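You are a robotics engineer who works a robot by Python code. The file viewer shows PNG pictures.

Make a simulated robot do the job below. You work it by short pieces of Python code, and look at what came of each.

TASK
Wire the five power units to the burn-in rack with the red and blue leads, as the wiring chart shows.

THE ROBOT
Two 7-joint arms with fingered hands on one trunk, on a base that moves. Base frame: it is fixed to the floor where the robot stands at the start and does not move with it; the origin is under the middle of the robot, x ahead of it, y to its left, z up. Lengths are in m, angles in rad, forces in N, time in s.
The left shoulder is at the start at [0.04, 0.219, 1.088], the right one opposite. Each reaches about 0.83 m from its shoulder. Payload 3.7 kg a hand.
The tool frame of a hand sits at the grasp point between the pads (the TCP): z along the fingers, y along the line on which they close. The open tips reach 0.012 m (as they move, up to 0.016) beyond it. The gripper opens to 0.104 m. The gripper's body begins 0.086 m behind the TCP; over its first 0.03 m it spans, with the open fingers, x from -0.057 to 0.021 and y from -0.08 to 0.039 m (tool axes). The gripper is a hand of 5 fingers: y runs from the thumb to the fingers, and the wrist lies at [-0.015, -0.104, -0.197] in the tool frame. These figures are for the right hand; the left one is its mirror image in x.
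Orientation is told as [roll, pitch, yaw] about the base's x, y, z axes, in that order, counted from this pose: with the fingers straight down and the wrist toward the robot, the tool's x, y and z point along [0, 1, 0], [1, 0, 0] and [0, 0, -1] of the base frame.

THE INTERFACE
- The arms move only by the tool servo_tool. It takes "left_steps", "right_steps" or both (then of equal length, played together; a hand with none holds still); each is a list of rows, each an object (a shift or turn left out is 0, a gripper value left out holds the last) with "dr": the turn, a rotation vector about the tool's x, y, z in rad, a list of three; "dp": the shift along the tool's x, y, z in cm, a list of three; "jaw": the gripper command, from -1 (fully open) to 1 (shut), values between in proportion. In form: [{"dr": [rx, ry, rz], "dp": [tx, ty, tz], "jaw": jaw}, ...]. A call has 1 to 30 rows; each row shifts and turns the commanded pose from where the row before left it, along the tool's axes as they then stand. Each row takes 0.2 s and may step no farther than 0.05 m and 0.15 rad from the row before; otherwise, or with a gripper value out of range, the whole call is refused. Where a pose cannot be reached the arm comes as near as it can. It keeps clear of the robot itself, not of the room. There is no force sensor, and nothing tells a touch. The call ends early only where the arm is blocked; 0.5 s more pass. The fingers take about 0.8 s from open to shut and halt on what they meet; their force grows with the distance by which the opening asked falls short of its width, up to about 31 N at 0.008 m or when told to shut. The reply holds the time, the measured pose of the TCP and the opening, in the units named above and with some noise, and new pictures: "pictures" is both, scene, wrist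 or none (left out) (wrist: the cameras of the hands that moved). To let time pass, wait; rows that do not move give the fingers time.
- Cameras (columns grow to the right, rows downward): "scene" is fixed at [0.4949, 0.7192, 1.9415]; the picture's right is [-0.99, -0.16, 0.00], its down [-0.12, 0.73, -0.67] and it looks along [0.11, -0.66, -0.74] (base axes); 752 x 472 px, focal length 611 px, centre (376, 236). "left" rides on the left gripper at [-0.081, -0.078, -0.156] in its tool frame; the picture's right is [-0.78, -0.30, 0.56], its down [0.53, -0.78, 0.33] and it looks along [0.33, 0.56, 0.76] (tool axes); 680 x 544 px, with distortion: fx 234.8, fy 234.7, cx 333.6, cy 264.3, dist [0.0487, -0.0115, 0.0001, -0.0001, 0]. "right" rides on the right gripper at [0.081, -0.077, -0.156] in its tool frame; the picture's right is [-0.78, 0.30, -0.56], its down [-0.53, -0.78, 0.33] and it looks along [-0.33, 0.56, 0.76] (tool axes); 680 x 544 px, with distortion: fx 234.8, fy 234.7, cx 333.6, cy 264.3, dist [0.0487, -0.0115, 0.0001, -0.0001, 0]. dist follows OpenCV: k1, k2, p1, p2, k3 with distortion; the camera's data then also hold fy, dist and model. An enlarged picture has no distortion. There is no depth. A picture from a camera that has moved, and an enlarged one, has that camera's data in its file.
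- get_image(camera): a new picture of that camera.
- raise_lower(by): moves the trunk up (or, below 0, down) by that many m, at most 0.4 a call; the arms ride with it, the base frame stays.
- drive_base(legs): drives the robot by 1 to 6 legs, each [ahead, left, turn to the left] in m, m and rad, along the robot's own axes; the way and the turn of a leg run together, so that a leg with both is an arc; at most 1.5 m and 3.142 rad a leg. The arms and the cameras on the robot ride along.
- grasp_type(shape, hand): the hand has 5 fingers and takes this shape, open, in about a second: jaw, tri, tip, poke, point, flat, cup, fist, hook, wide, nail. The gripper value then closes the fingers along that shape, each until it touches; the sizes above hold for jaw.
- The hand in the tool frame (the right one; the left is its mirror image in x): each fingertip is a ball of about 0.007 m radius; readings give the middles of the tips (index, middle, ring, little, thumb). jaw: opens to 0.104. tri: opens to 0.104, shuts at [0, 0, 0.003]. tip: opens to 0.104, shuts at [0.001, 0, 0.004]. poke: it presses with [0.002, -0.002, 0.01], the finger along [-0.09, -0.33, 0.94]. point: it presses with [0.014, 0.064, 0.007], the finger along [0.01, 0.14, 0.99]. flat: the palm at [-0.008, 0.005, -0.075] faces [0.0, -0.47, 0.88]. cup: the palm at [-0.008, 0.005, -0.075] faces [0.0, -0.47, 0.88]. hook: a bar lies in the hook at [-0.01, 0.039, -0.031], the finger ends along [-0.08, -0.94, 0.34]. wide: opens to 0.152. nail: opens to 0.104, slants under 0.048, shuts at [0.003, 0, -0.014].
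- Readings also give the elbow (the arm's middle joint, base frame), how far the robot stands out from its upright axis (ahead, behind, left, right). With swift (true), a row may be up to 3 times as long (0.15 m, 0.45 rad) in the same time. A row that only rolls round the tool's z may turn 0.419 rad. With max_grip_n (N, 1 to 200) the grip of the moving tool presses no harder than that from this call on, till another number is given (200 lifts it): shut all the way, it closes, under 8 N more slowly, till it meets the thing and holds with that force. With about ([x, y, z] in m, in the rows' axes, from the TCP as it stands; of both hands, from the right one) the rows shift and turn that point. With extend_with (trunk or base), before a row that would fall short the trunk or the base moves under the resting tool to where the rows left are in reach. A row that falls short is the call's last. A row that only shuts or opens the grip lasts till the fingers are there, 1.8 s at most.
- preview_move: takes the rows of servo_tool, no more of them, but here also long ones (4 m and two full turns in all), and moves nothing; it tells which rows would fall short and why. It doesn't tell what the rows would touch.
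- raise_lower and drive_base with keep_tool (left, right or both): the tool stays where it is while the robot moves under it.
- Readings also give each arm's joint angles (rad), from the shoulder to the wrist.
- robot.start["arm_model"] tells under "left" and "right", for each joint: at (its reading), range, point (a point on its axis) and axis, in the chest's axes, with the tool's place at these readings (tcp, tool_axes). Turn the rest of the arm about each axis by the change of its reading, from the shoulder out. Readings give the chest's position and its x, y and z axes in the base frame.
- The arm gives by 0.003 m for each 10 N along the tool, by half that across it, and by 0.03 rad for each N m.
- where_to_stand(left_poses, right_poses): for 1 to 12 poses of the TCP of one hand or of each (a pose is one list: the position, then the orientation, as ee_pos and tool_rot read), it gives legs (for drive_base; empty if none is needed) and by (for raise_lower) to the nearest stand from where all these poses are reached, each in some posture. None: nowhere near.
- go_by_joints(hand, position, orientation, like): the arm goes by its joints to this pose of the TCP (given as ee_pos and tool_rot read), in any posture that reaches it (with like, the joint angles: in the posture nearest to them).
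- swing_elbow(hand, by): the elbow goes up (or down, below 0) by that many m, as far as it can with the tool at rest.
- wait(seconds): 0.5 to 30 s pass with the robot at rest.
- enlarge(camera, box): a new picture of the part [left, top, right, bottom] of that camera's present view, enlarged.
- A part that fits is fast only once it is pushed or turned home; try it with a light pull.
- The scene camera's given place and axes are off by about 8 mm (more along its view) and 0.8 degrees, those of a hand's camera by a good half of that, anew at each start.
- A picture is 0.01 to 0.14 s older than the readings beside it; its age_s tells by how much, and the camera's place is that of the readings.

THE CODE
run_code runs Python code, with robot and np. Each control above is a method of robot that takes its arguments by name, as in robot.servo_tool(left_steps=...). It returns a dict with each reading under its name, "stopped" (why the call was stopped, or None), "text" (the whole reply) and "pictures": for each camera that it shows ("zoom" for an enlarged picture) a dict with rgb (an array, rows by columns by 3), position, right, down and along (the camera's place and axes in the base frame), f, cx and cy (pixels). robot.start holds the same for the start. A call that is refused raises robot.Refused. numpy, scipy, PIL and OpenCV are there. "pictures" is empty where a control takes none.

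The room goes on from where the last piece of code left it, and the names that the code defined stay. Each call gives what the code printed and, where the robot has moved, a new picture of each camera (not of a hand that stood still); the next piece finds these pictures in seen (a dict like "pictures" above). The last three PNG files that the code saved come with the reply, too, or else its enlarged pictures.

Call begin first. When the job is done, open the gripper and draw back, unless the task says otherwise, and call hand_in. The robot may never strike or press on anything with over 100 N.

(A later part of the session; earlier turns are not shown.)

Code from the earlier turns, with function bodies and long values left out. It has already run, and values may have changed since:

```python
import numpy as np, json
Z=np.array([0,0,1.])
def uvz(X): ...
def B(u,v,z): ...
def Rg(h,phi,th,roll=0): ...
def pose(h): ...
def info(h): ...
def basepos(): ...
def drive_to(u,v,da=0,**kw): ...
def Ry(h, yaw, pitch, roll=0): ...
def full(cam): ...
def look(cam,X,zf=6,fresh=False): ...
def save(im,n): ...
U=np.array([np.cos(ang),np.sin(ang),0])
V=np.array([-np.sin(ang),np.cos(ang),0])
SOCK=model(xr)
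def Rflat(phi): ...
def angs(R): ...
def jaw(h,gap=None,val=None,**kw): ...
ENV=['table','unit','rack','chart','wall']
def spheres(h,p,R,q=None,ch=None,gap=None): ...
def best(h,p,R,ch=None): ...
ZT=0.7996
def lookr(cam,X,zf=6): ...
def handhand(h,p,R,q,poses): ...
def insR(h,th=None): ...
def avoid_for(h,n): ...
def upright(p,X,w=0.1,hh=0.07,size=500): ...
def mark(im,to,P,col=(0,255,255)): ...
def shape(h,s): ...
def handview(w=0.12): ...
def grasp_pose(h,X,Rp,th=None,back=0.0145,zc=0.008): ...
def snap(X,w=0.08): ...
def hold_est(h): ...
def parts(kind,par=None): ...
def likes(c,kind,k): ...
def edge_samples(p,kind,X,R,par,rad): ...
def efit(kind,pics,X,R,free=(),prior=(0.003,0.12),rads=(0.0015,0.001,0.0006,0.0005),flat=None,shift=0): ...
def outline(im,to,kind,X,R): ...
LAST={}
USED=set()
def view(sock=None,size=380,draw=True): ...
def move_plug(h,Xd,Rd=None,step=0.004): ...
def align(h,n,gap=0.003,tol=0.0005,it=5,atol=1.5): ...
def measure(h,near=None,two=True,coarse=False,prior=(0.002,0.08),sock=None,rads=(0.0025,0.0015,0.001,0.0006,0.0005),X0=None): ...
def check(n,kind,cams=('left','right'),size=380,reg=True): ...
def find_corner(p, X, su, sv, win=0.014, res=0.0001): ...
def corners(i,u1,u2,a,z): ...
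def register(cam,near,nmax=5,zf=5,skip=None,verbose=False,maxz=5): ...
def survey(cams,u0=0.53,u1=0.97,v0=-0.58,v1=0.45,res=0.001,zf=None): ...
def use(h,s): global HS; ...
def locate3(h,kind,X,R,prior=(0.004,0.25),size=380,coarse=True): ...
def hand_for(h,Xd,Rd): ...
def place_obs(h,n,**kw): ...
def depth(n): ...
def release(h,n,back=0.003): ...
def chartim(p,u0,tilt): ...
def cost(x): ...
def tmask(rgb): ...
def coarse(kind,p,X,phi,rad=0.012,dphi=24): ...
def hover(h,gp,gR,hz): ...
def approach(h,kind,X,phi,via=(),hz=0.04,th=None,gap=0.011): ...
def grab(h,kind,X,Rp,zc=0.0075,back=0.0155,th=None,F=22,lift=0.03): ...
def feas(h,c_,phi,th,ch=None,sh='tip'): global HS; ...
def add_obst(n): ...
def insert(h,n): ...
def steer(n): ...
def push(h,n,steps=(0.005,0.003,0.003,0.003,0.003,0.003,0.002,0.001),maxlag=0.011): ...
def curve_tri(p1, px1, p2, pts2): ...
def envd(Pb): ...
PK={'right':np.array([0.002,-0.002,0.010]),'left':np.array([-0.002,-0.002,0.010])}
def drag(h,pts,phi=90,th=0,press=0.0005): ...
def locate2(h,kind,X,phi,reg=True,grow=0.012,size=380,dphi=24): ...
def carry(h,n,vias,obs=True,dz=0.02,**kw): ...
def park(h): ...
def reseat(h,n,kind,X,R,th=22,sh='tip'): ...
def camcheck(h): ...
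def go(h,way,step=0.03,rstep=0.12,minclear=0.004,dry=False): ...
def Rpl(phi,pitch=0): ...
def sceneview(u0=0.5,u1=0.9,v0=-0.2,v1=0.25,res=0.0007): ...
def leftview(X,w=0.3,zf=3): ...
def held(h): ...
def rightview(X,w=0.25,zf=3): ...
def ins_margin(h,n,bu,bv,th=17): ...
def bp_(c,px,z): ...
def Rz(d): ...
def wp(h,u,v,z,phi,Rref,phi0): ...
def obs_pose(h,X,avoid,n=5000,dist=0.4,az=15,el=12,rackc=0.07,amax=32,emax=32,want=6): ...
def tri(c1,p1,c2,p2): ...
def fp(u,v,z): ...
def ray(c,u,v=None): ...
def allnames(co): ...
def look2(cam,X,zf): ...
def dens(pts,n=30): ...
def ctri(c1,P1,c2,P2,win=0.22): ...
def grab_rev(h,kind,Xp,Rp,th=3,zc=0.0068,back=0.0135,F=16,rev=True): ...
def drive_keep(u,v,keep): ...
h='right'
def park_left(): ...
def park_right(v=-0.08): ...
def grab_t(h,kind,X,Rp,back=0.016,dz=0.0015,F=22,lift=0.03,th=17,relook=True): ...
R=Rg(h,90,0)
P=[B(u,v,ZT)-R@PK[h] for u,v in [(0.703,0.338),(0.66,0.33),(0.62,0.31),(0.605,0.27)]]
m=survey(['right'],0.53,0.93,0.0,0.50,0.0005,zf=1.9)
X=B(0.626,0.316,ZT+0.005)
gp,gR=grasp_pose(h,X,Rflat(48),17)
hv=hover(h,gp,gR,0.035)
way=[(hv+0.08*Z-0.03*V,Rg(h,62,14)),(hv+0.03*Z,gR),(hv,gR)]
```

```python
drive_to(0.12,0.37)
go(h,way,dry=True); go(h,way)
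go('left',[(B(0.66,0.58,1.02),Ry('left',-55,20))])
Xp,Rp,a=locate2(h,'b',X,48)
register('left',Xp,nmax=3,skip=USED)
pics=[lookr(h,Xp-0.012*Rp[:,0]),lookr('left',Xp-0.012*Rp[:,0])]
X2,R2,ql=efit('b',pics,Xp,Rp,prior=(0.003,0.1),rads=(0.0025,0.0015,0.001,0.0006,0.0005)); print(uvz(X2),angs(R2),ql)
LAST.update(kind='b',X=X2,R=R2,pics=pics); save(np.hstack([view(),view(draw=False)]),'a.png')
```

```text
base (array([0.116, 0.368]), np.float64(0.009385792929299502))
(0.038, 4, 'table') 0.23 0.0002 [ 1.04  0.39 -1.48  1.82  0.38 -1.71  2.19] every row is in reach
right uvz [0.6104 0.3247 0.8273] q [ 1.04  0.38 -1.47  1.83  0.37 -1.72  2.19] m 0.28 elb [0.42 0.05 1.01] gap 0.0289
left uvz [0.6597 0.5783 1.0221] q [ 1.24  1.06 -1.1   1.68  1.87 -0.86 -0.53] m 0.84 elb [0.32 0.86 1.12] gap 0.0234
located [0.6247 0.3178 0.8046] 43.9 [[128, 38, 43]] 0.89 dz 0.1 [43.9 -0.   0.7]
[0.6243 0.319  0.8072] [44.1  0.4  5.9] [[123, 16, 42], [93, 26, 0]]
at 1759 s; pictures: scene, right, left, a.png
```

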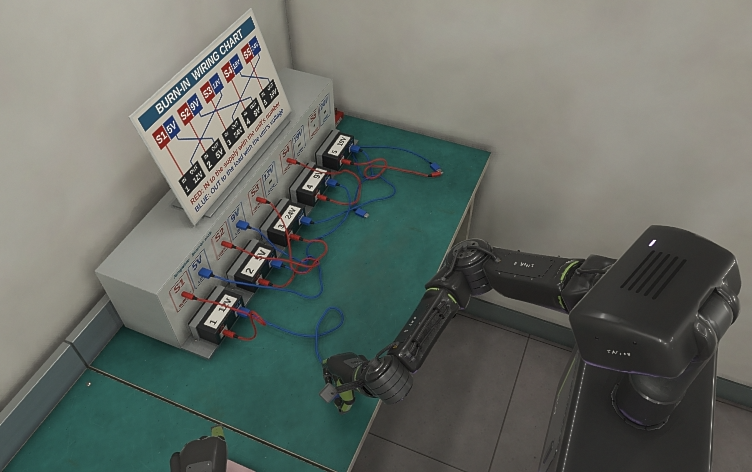

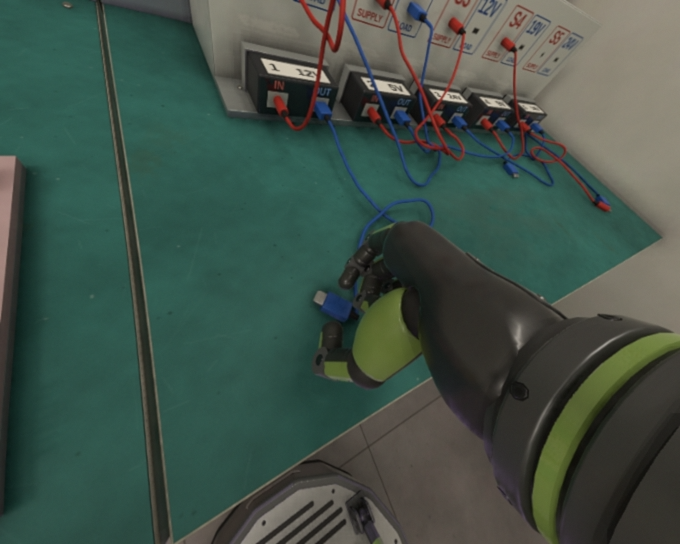

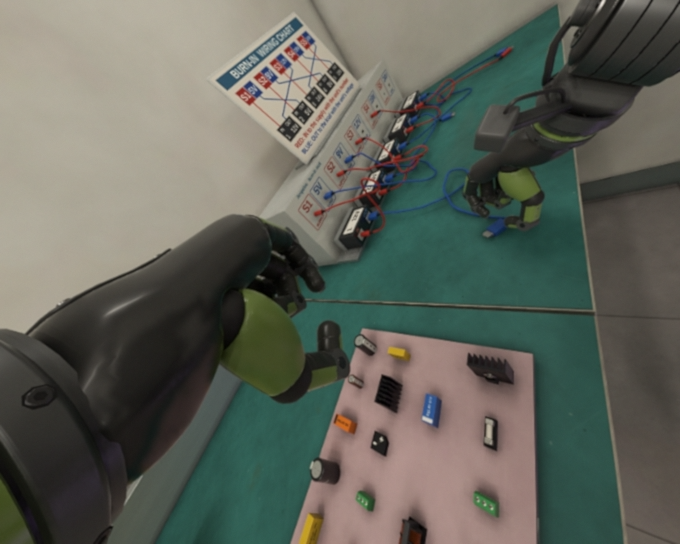

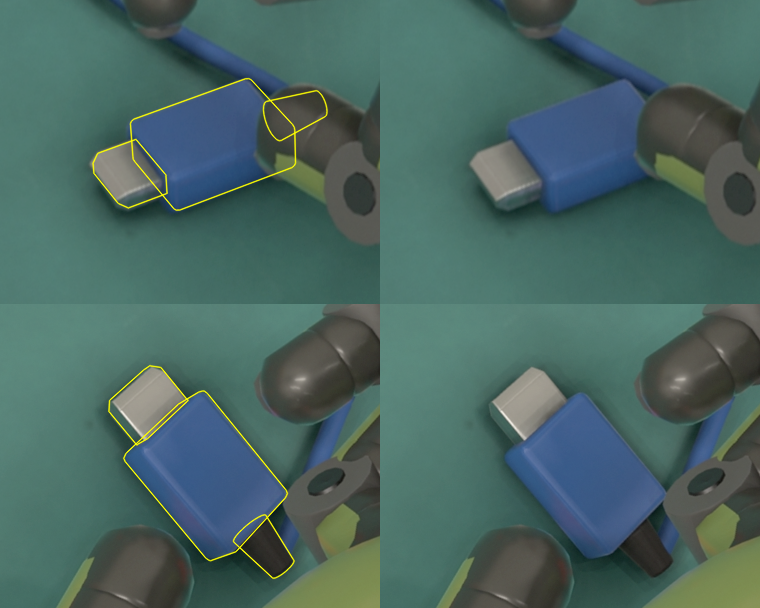

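```python
a=grab(h,'b',Xp,Rp,zc=0.0068,back=0.0155,F=22); measure(h); save(np.hstack([view(),view(draw=False)]),'a.png'); X_,R_=held(h); print(uvz(X_),angs(R_))
print(angs(hand_for(h,SOCK['L3'],Rflat(0))[1]))
```

```text
located [0.6248 0.3176 0.8046] 43.9 [[108, 36, 41]] 0.86 dz -0.3 [43.7 -0.6  1.7]
grab z 0.7933 want 0.7914 gap 0.0194 0.0125
plug [0.6255 0.3172 0.8315] [39.  -1.1  5.7] [[80, 41, 46]] tool [15.5  0.3 -6. ] gap 0.0125
plug [0.6253 0.3181 0.8332] [39.  -1.2  6.4] [[75, 13, 45], [61, 5, 32]] tool [16.5 -0.4 -7.5] gap 0.0125
[0.6239 0.3172 0.8352] [39.  -1.1  6.4]
[  7.1  17.6 173. ]
at 1765 s; pictures: scene, right, a.png
```

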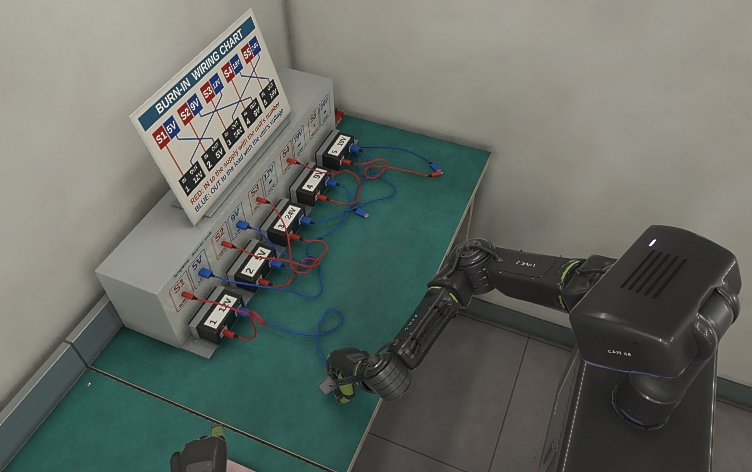

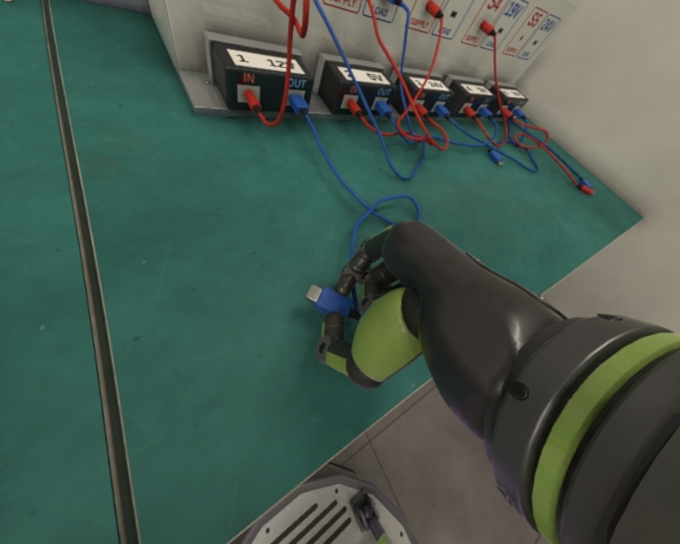

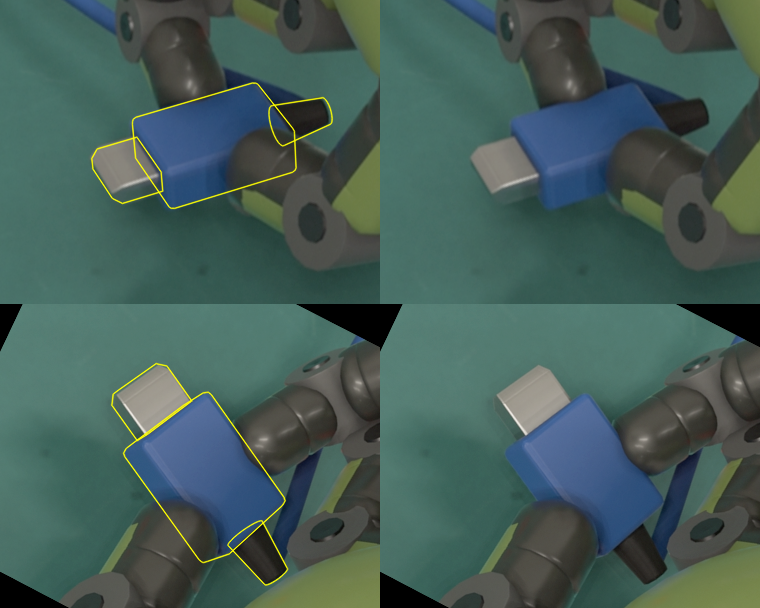

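```python
go('left',[(B(0.56,0.60,1.07),Ry('left',-55,20))])
way=[hand_for(h,B(u,v,z),Rpl(ph,0)) for u,v,z,ph in [(0.66,0.29,0.90,52),(0.70,0.23,0.99,58),(0.72,0.14,1.04,55)]]
go(h,way,dry=True)
go(h,way,step=0.012)
save(look('scene',B(0.76,0.14,0.9),2.8)['rgb'],'a.png')
full('left'); save(look('left',B(0.76,0.14,0.9),2.5)['rgb'],'b.png')
```

```text
left uvz [0.5589 0.5997 1.067 ] q [ 1.21  1.38 -1.    2.04  1.96 -0.85 -0.42] m 0.48 elb [0.24 0.9  1.15] gap 0.0234
(0.046, 4, 'table') 0.3 0.0 [ 1.4   0.9  -1.25  1.8   0.8  -1.36  1.49] every row is in reach
right uvz [0.7163 0.1267 1.0267] q [ 1.39  0.9  -1.22  1.8   0.8  -1.38  1.48] m 0.62 elb [ 0.38 -0.08  1.14] gap 0.012
at 1772 s; pictures: scene, right, left, a.png, b.png
```

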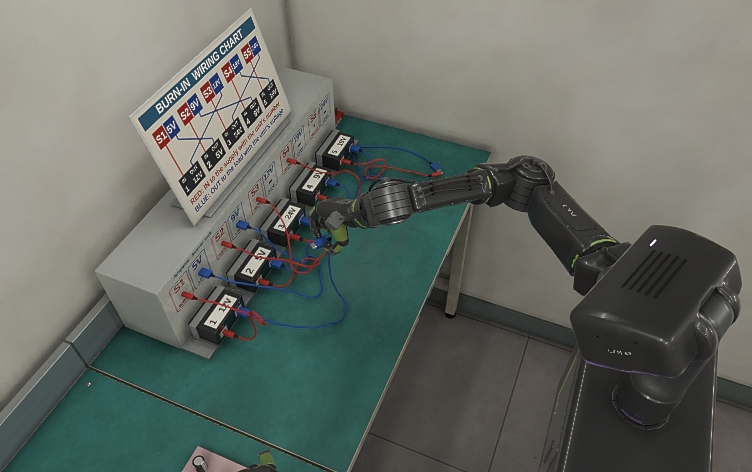

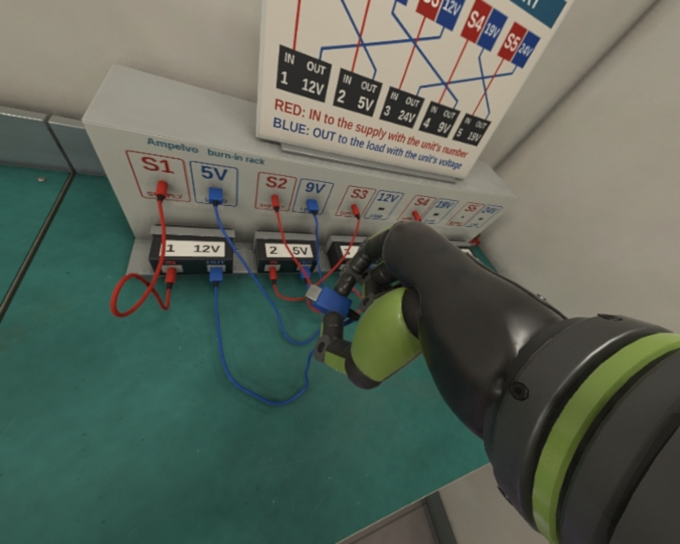

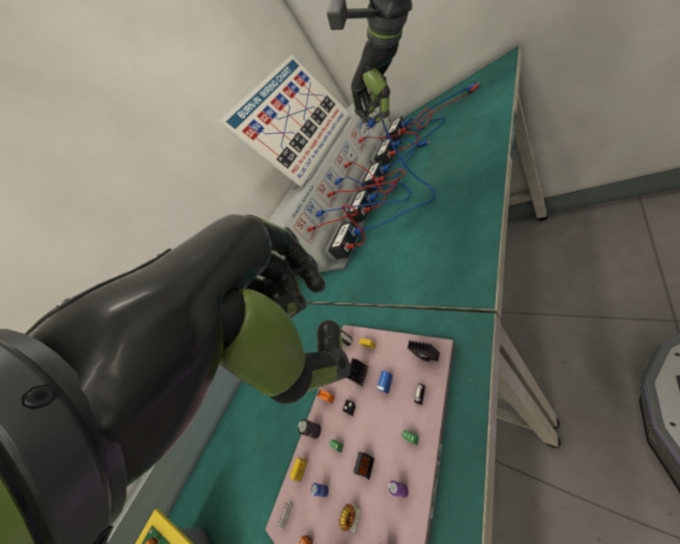

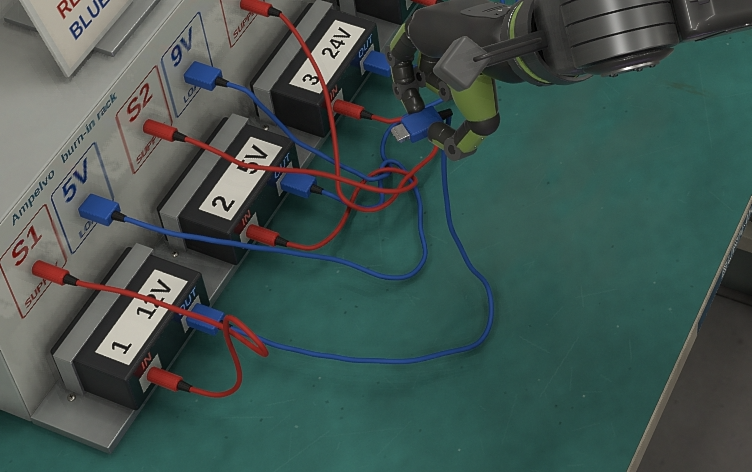

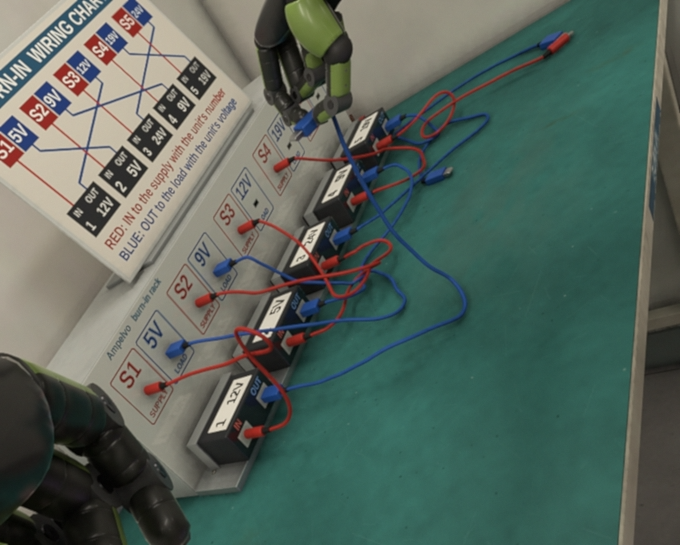

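```python
way=[hand_for(h,B(u,v,z),Rpl(ph,0)) for u,v,z,ph in [(0.78,0.08,1.07,50),(0.83,0.01,1.07,42)]]
go(h,way,dry=True); go(h,way,step=0.012)
drive_keep(0.20,0.28,'right'); drive_keep(0.265,0.19,'right'); info('right'); info('left')
way=[hand_for(h,B(u,v,z),Rpl(ph,0)) for u,v,z,ph in [(0.86,-0.05,1.04,30),(0.875,-0.085,0.985,18)]]
go(h,way,dry=True); go(h,way,step=0.01)
save(look('scene',B(0.82,0.06,0.88),3.0)['rgb'],'a.png')
full('left'); save(look('left',B(0.84,0.04,0.88),3)['rgb'],'b.png')
```

```text
(0.138, 4, 'rack') 0.65 0.0001 [ 1.5   0.76 -1.21  1.14  0.82 -1.23  1.22] every row is in reach
right uvz [ 0.8217 -0.0019  1.0587] q [ 1.49  0.75 -1.19  1.14  0.82 -1.25  1.21] m 0.76 elb [ 0.41 -0.05  1.16] gap 0.012
base (array([0.2024, 0.2812]), np.float64(0.007385792929299501)) None
base (array([0.2663, 0.1858]), np.float64(0.009385792929299502)) None
right uvz [ 0.822  -0.0028  1.0579] q [ 1.46  0.73 -1.23  1.93  0.75 -1.79  1.82] m 0.22 elb [ 0.56 -0.23  1.15] gap 0.0124
left uvz [0.707  0.4207 1.067 ] q [ 1.23  1.38 -1.02  2.04  1.97 -0.84 -0.43] m 0.48 elb [0.38 0.72 1.15] gap 0.0234
(0.081, 5, 'rack') 0.23 0.0 [ 1.32  0.74 -1.3   1.67  0.57 -1.77  2.03] every row is in reach
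right uvz [ 0.8629 -0.0909  0.9746] q [ 1.32  0.73 -1.3   1.68  0.57 -1.78  2.03] m 0.23 elb [ 0.55 -0.23  1.11] gap 0.0124
at 1785 s; pictures: scene, right, left, a.png, b.png
```

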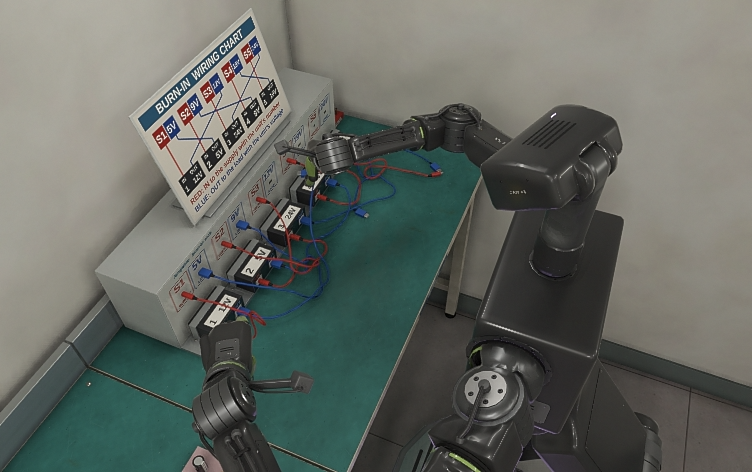

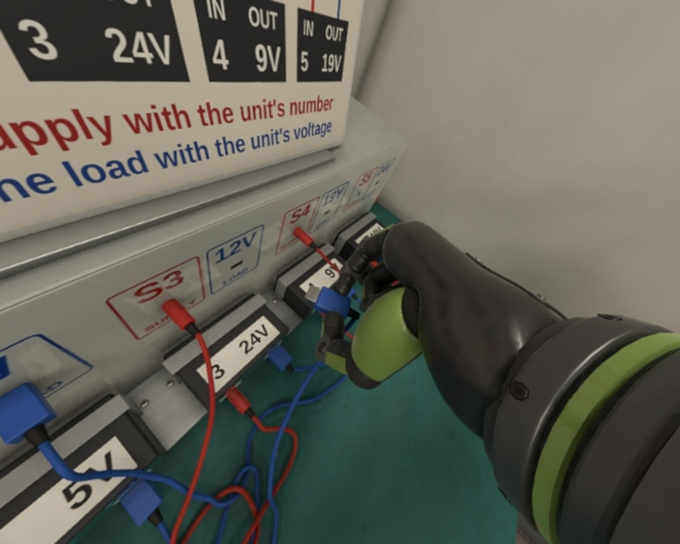

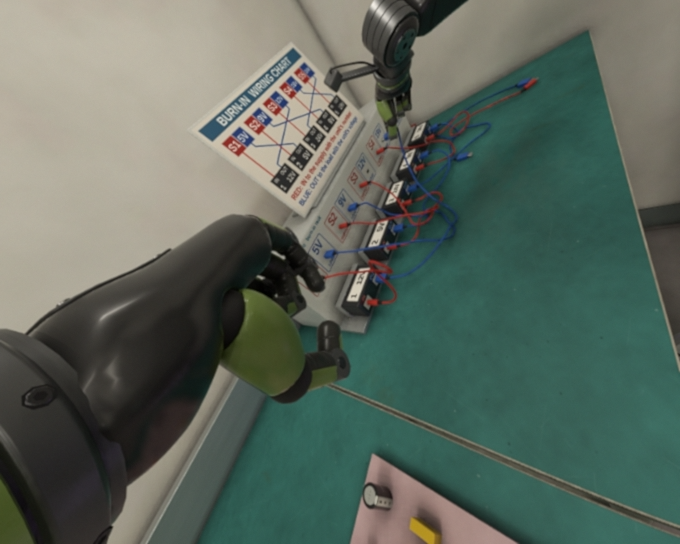

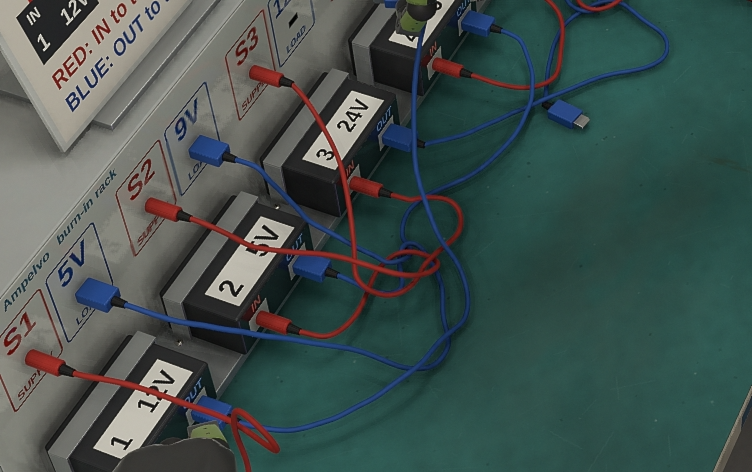

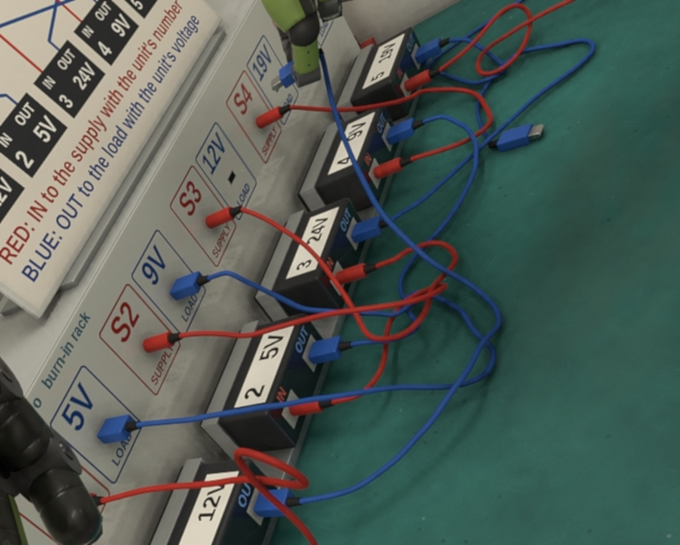

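```python
place_obs(h,'L3',el=17,az=14)
way=[hand_for(h,SOCK['L3']-0.06*U+0.012*Z-0.003*V,Rflat(6)),hand_for(h,SOCK['L3']-0.035*U,Rflat(0))]
go(h,way,dry=True); go(h,way,step=0.01)
measure(h,SOCK['L3'],sock='L3',coarse=True); save(np.hstack([view('L3'),view('L3',draw=False)]),'a.png')
save(look('scene',B(0.82,0.04,0.86),3.2)['rgb'],'b.png')
go(h,[hand_for(h,SOCK['L3']-0.02*U,Rflat(0)),hand_for(h,SOCK['L3']+0.008*U,Rflat(0))],dry=True)
p,R=hand_for(h,SOCK['L3'],Rflat(0)); m,q=best(h,p,R); P,r=spheres(h,p,R,q,gap=0.012); d=envd(P)-r[:,None]; print(angs(R),dict(zip(ENV,np.round(d.min(0),3))))
```

```text
466 12 {'env': 1585, 'hand': 45, 'obst': 12, 'ik': 4, 'margin': 2}
observer [0.8386 0.3049 1.0362] az 18 1.85
left uvz [0.9234 0.1554 1.0962] q [ 1.14  0.22 -0.69  0.96  2.15 -1.04 -2.35] m 0.63 elb [0.59 0.47 1.05] gap 0.0234
(0.04, 5, 'rack') 0.21 0.0001 [ 1.29  0.44 -1.33  1.17  0.49 -1.78  2.19] every row is in reach
right uvz [ 0.916  -0.0847  0.9158] q [ 1.27  0.44 -1.31  1.18  0.47 -1.78  2.19] m 0.22 elb [ 0.59 -0.14  1.09] gap 0.012
tip-sock [-24.1  -0.8  -2.2] [ 0.7  0.9 -3.2] [[57, 45, 41], [43, 28, 26]] tool [16.8 -0.3 -6.3] gap 0.012
(-0.002, 5, 'rack') 0.28 0.0002 [ 1.33  0.3  -1.28  0.84  0.51 -1.63  2.07] every row is in reach
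[  5.5  17.  176.8] {'table': np.float64(0.127), 'unit': np.float64(0.069), 'rack': np.float64(0.006), 'chart': np.float64(0.022), 'wall': np.float64(0.372)}
at 1791 s; pictures: scene, right, left, a.png, b.png
```

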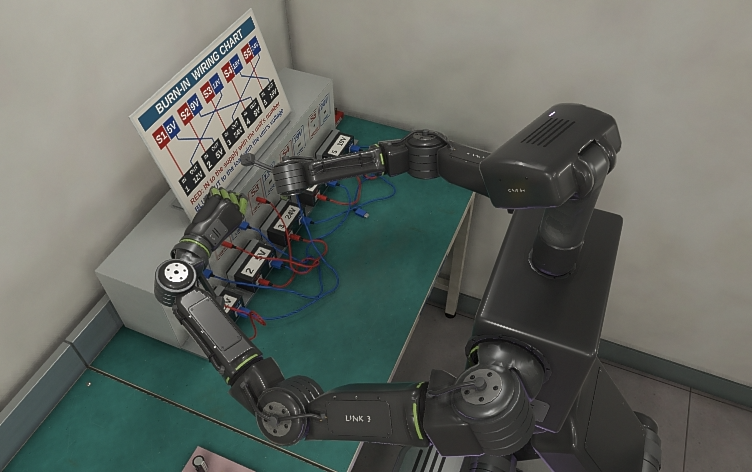

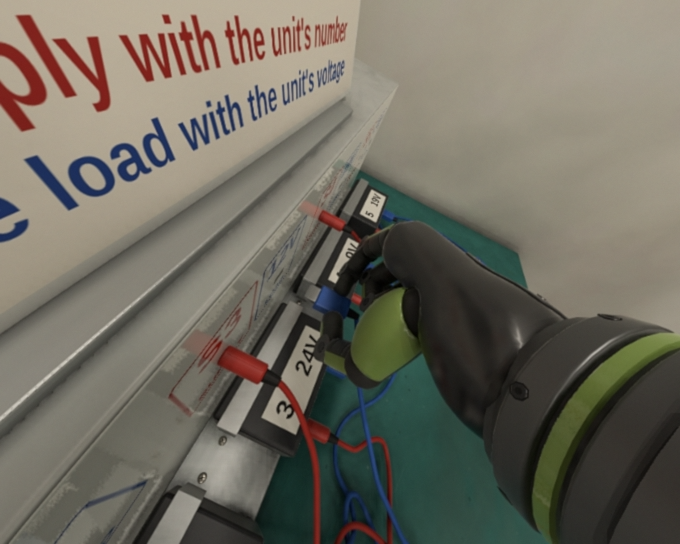

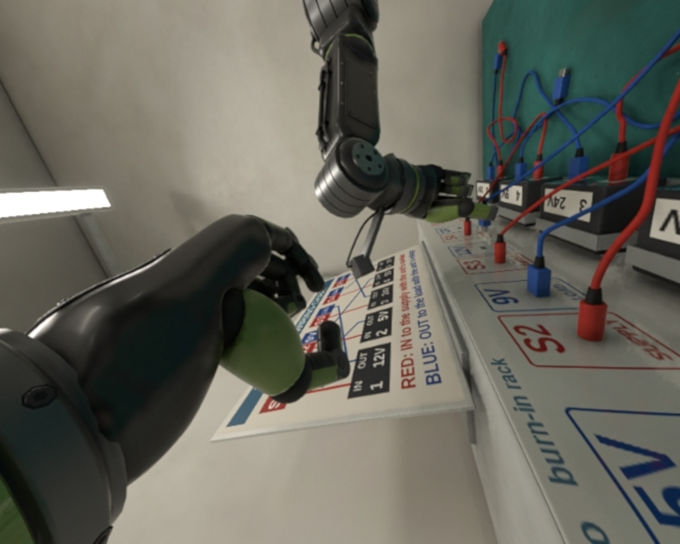

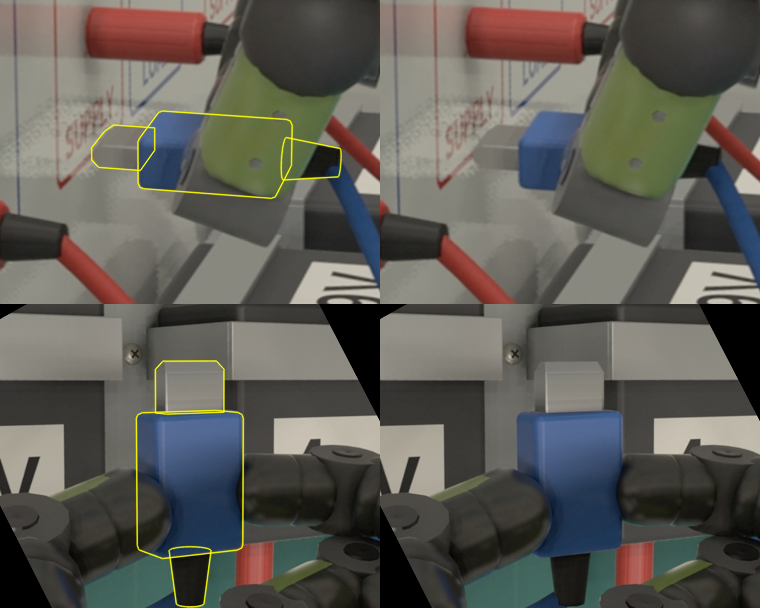

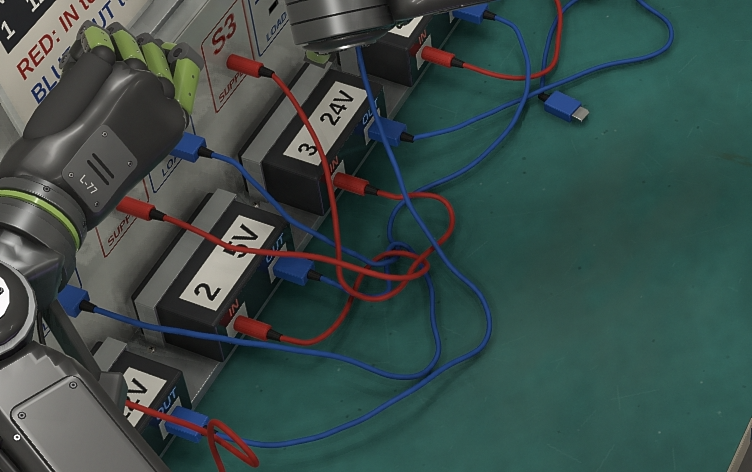

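```python
ok=insert(h,'L3')
```

```text
tip-sock [-10.6   0.9   0.2] [ 0.5 -0.2  0.2] [[68, 45, 42], [33, 24, 37]] tool [16.7 -0.3 -6.4] gap 0.0119
tip-sock [-2.6  0.2  0.2] [ 1.  -0.5  0.8] [[64, 48, 30], [36, 16, 38]] tool [16.6 -0.4 -6.4] gap 0.0119
tip-sock [ 1.3 -0.1 -0.2] [ 1.3 -1.1  0.8] [[66, 29, 23], [36, 15, 37]] tool [16.3 -0.4 -5.9] gap 0.0119
tip-sock [ 3.1  0.2 -0.1] [10.  -3.1  0.2] [[66, 12, 8], [37, 9, 36]] tool [16.2 -2.  -6.3] gap 0.0119
tip-sock [ 3.6  0.2 -0. ] [1.8 0.  1.7] [[60, 4, 22], [36, 7, 37]] tool [14.9 -0.1 -7.2] gap 0.0116
tip-sock [ 4.8  0.2 -0.1] [1.7 1.2 1.8] [[54, 0, 15], [38, 4, 37]] tool [14.5 -0.  -7.8] gap 0.0118
tip-sock [ 9.2  0.2 -0.2] [ 0.9 -0.5  2.2] [[32, 0, 14], [34, 4, 36]] tool [14.3  0.3 -8. ] gap 0.0119
tip-sock [ 9.2  0.1 -0.3] [ 0.6 -0.8  2.2] [[30, 0, 14], [30, 2, 36]] tool [14.3  0.3 -7.9] gap 0.0119
home; lag 5.2
inserted True
check L3 front-face [-0.1  0.4  0. ] [-0.6  0.2  1.2] [[117, 3, 35], [115, 1, 47]]
at 1801 s; pictures: scene, right, a.png, b.png
```

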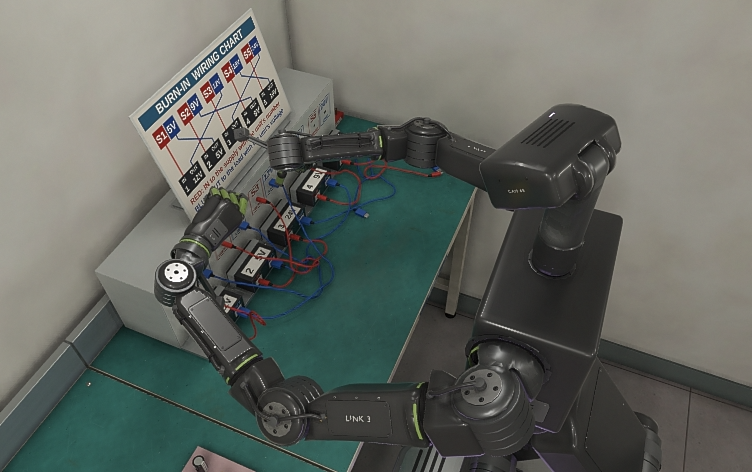

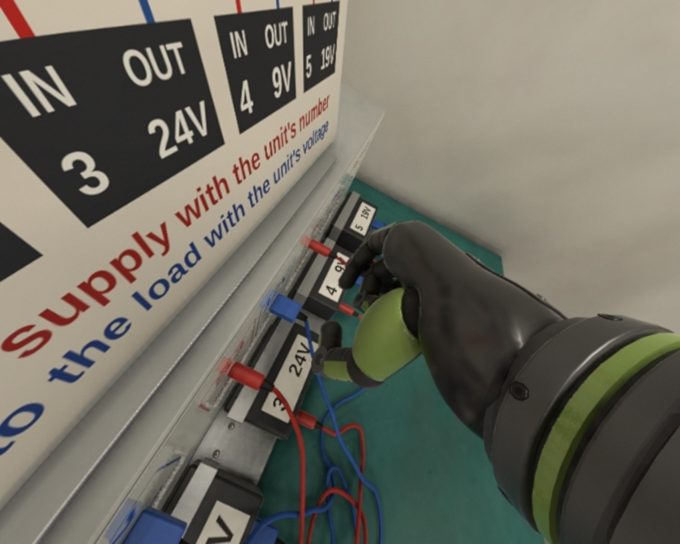

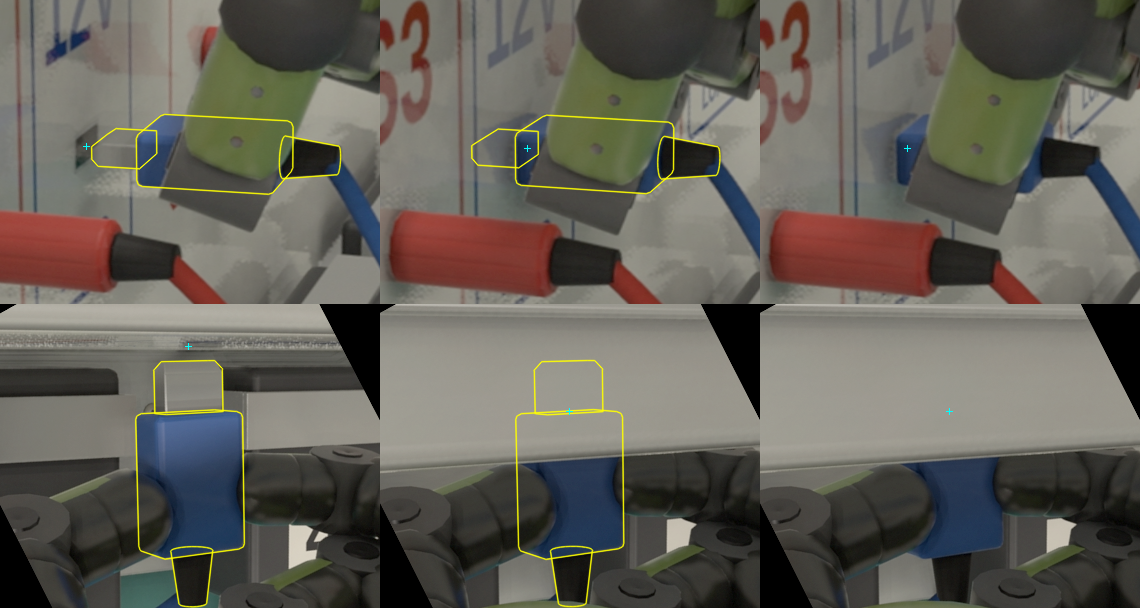

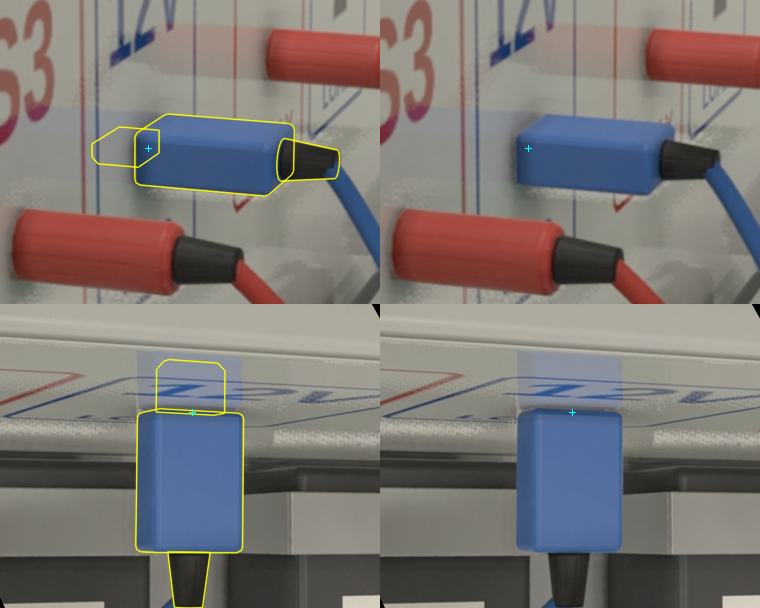

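```python
p,R=pose('left'); go('left',[(p-0.08*U+0.04*Z+0.03*V,R),(B(0.68,0.30,1.08),Ry('left',-55,20))])
p,R=pose('right')
go('right',[(p-0.04*U+0.04*Z-0.01*V,Rg(h,16,14)),(B(0.76,-0.12,1.03),Ry('right',55,8)),(B(0.66,-0.13,1.0),Ry('right',35,8))])
drive_to(0.22,0.06)
info('right'); info('left')
m=survey(['right'],0.53,0.93,-0.55,-0.05,0.0005,zf=1.9); save(m,'a.png')
save(look('scene',B(0.78,-0.28,0.82),3.8)['rgb'],'b.png')
full('left'); save(look('left',B(0.79,-0.28,0.83),4)['rgb'],'c.png')
```

```text
left uvz [0.6809 0.3008 1.0806] q [ 1.4   1.12 -1.12  2.25  1.51 -0.87  0.2 ] m 0.26 elb [0.46 0.69 1.15] gap 0.0234
right uvz [ 0.6598 -0.1309  1.0012] q [ 1.12  1.69 -1.11  2.19  1.7  -0.77 -0.12] m 0.32 elb [ 0.3  -0.34  1.19] gap 0.0294
base (array([0.2207, 0.0611]), np.float64(0.011385792929299504))
right uvz [ 0.6145 -0.2568  0.9999] q [ 1.12  1.69 -1.11  2.19  1.7  -0.77 -0.12] m 0.32 elb [ 0.25 -0.47  1.18] gap 0.0294
left uvz [0.6328 0.1732 1.0806] q [ 1.42  1.12 -1.14  2.25  1.52 -0.86  0.2 ] m 0.27 elb [0.41 0.56 1.15] gap 0.0234
at 1813 s; pictures: scene, right, left, a.png, b.png, c.png
```

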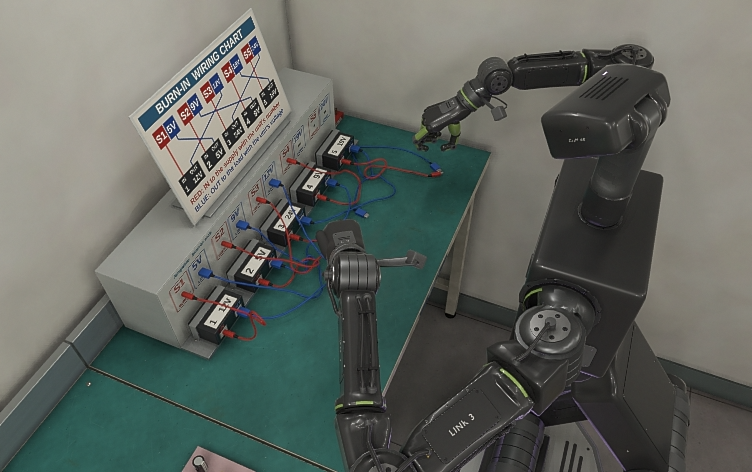

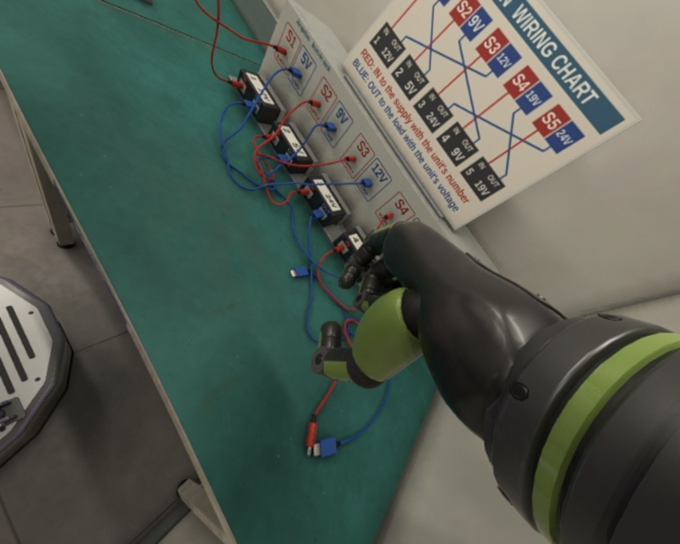

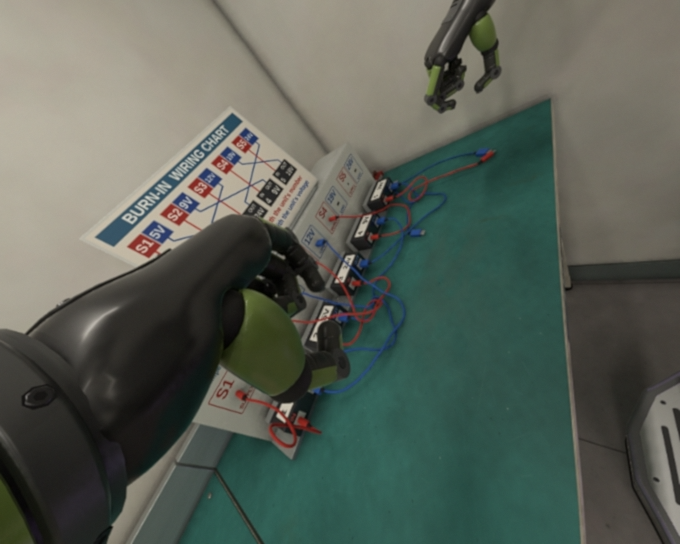

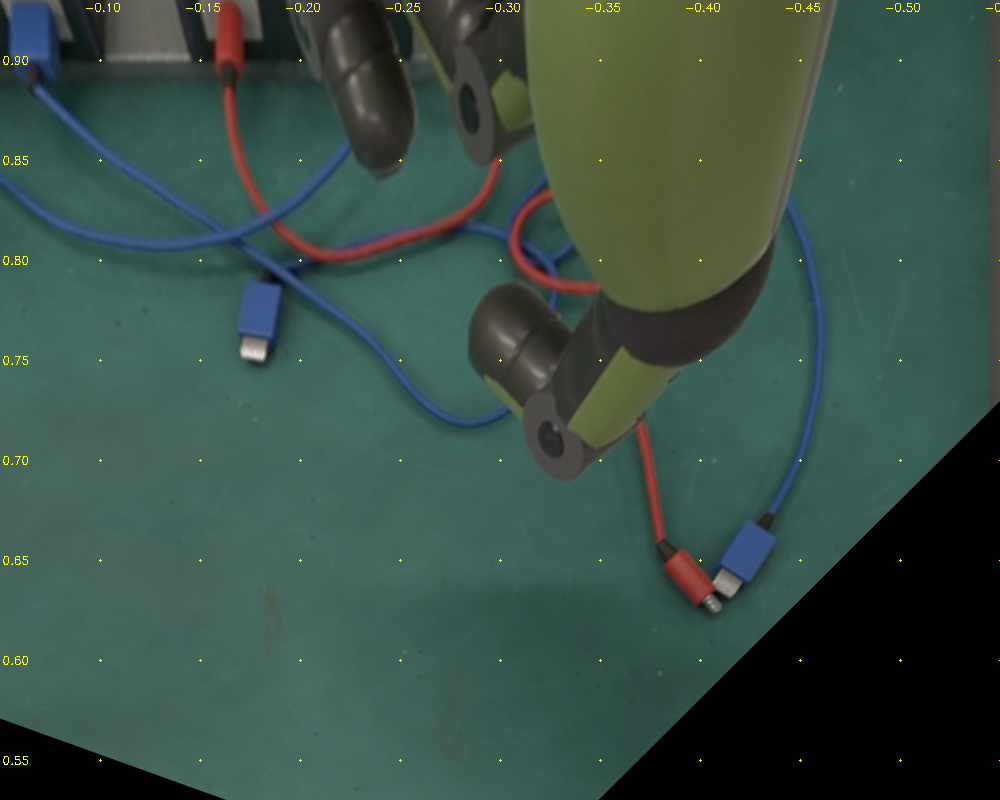

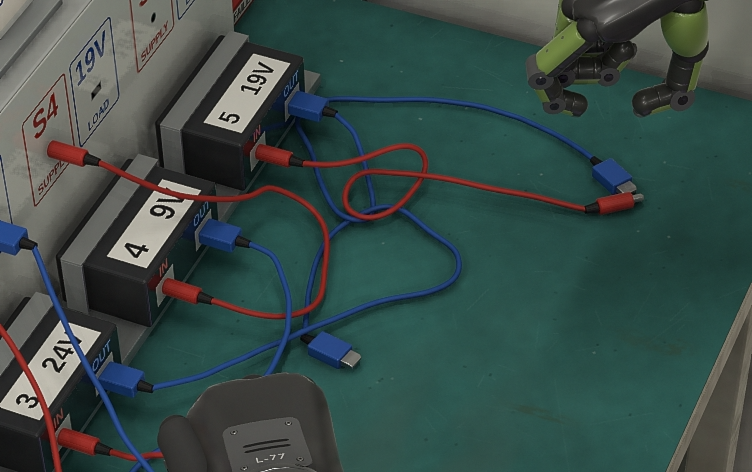

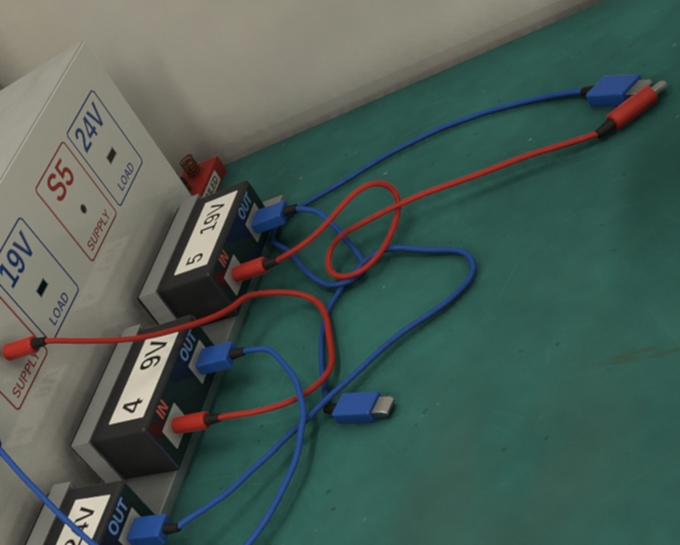

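```python
save(look('scene',B(0.815,-0.33,0.81),6)['rgb'],'a.png')
go('left',[(B(0.66,-0.02,1.0),Ry('left',-60,25))])
full('left'); save(look('left',B(0.815,-0.33,0.81),6)['rgb'],'b.png')
save(look('left',B(0.79,-0.20,0.81),6)['rgb'],'c.png')
```

```text
left uvz [ 0.6618 -0.0186  1.0015] q [ 1.24  0.52 -1.31  2.03  0.86 -0.8   0.56] m 0.48 elb [0.53 0.43 1.08] gap 0.0234
at 1816 s; pictures: scene, left, a.png, b.png, c.png
```

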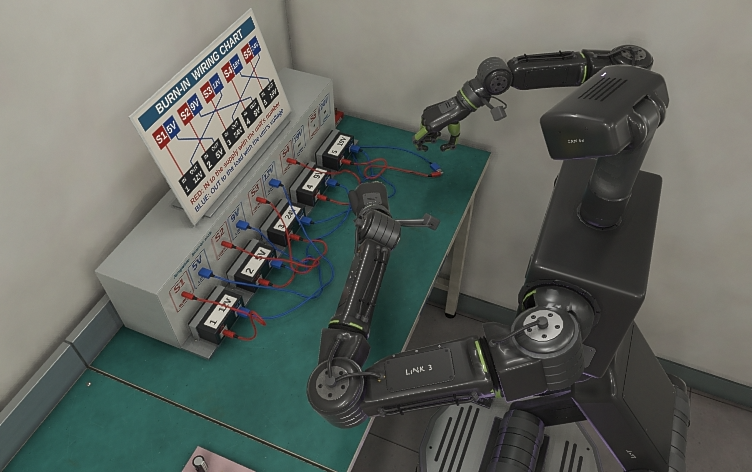

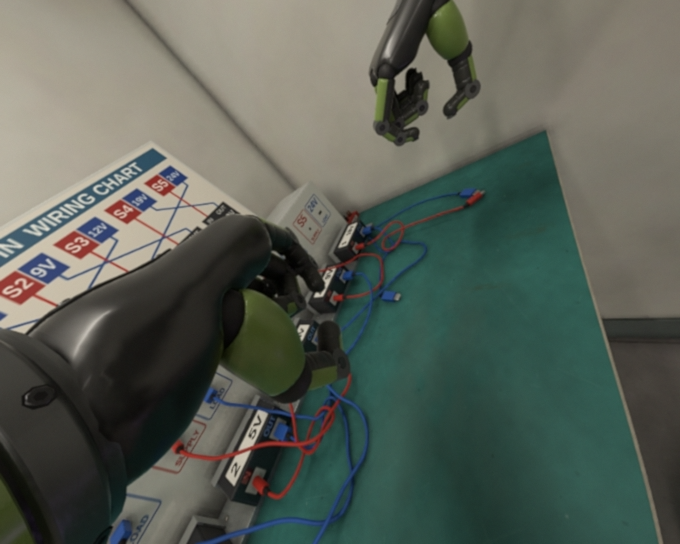

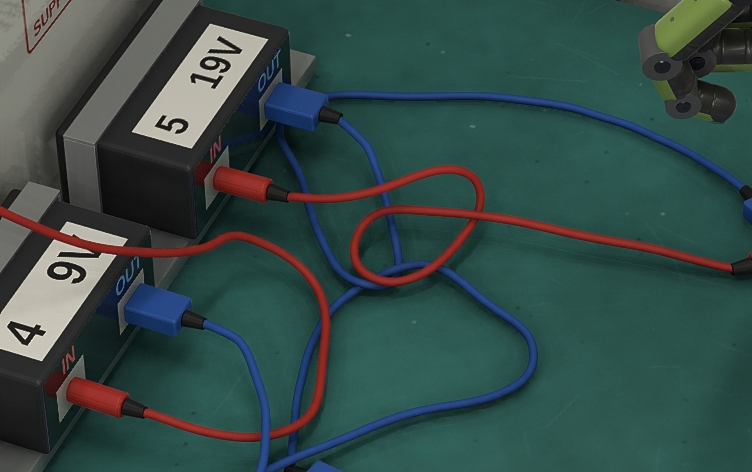

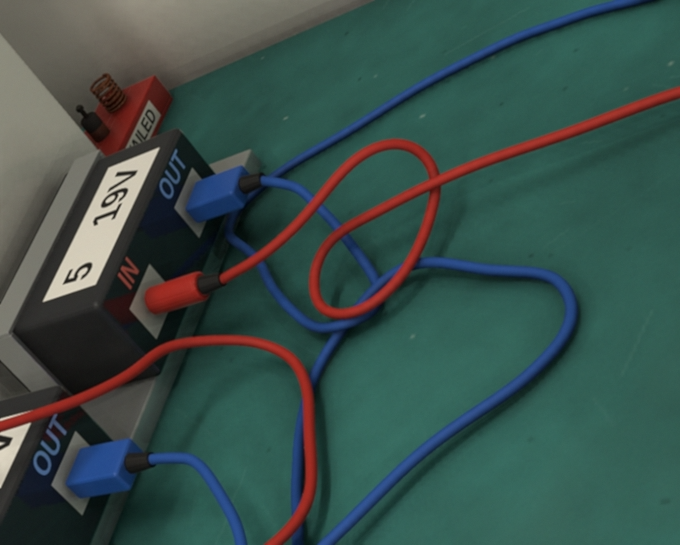

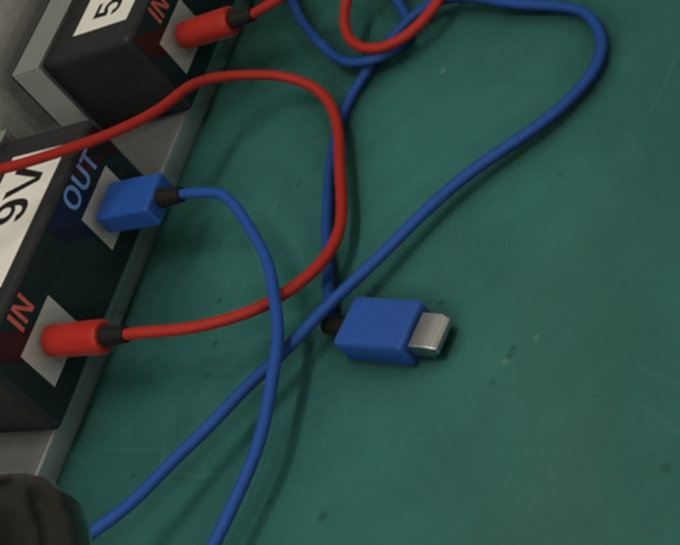

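```python
bp=basepos()[0]; print(bp)
for b in [(0.22,0.06),(0.24,0.15),(0.27,0.15),(0.24,0.22)]:
    c_=(0.772-(b[0]-bp[0]),-0.181-(b[1]-bp[1]))
    print(b,'rev',feas(h,c_,-12,3,sh='tip')[::3],'dir',feas(h,c_,168,3,sh='tip')[::3],'nail',feas(h,c_,168,17,sh='nail')[::3])
```

```text
[0.2207 0.0611]
(0.22, 0.06) rev (0.35, array([ 1.5,  0.3, -2.1,  1.1,  1.4, -1.6,  2.7])) dir (0.66, array([ 1. ,  0.7, -1. ,  1. ,  1.7, -1.3, -1.2])) nail (0.07, array([ 1.4,  0.4, -2.5,  0.4, -0. ,  1.4,  1.5]))
(0.24, 0.15) rev (0.39, array([ 1.6,  0.6, -2.1,  1.3,  1.3, -1.5,  2.6])) dir (0.58, array([ 1.2,  0.9, -1.4,  0.9,  2.1, -1.2, -1.5])) nail (-1.0, None)
(0.27, 0.15) rev (0.3, array([ 1.6,  0.6, -2.2,  1.5,  1.3, -1.6,  2.7])) dir (0.74, array([ 1.2,  1. , -1.4,  1.1,  2.1, -1.2, -1.4])) nail (0.33, array([ 1.2,  0.7, -1.6,  0.7,  2.3, -1.4, -1.5]))
(0.24, 0.22) rev (0.39, array([ 1.6,  0.7, -2.2,  1.3,  1.3, -1.5,  2.5])) dir (0.25, array([ 1.2,  0.8, -1.4,  0.6,  2.2, -1.4, -1.7])) nail (-1.0, None)
at 1816 s; pictures: none, as the robot has not moved
```

```python
Xc=B(0.80,-0.215,0.825)
pS=look('scene',Xc,6); register('left',Xc,nmax=3,skip=USED); pL=lookr('left',Xc,5); register('right',Xc,nmax=3,skip=USED); pR=lookr('right',Xc,5)
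save(pS['rgb'],'a.png'); save(pL['rgb'],'b.png'); save(pR['rgb'],'c.png')
```

```text
at 1816 s; pictures: a.png, b.png, c.png
```

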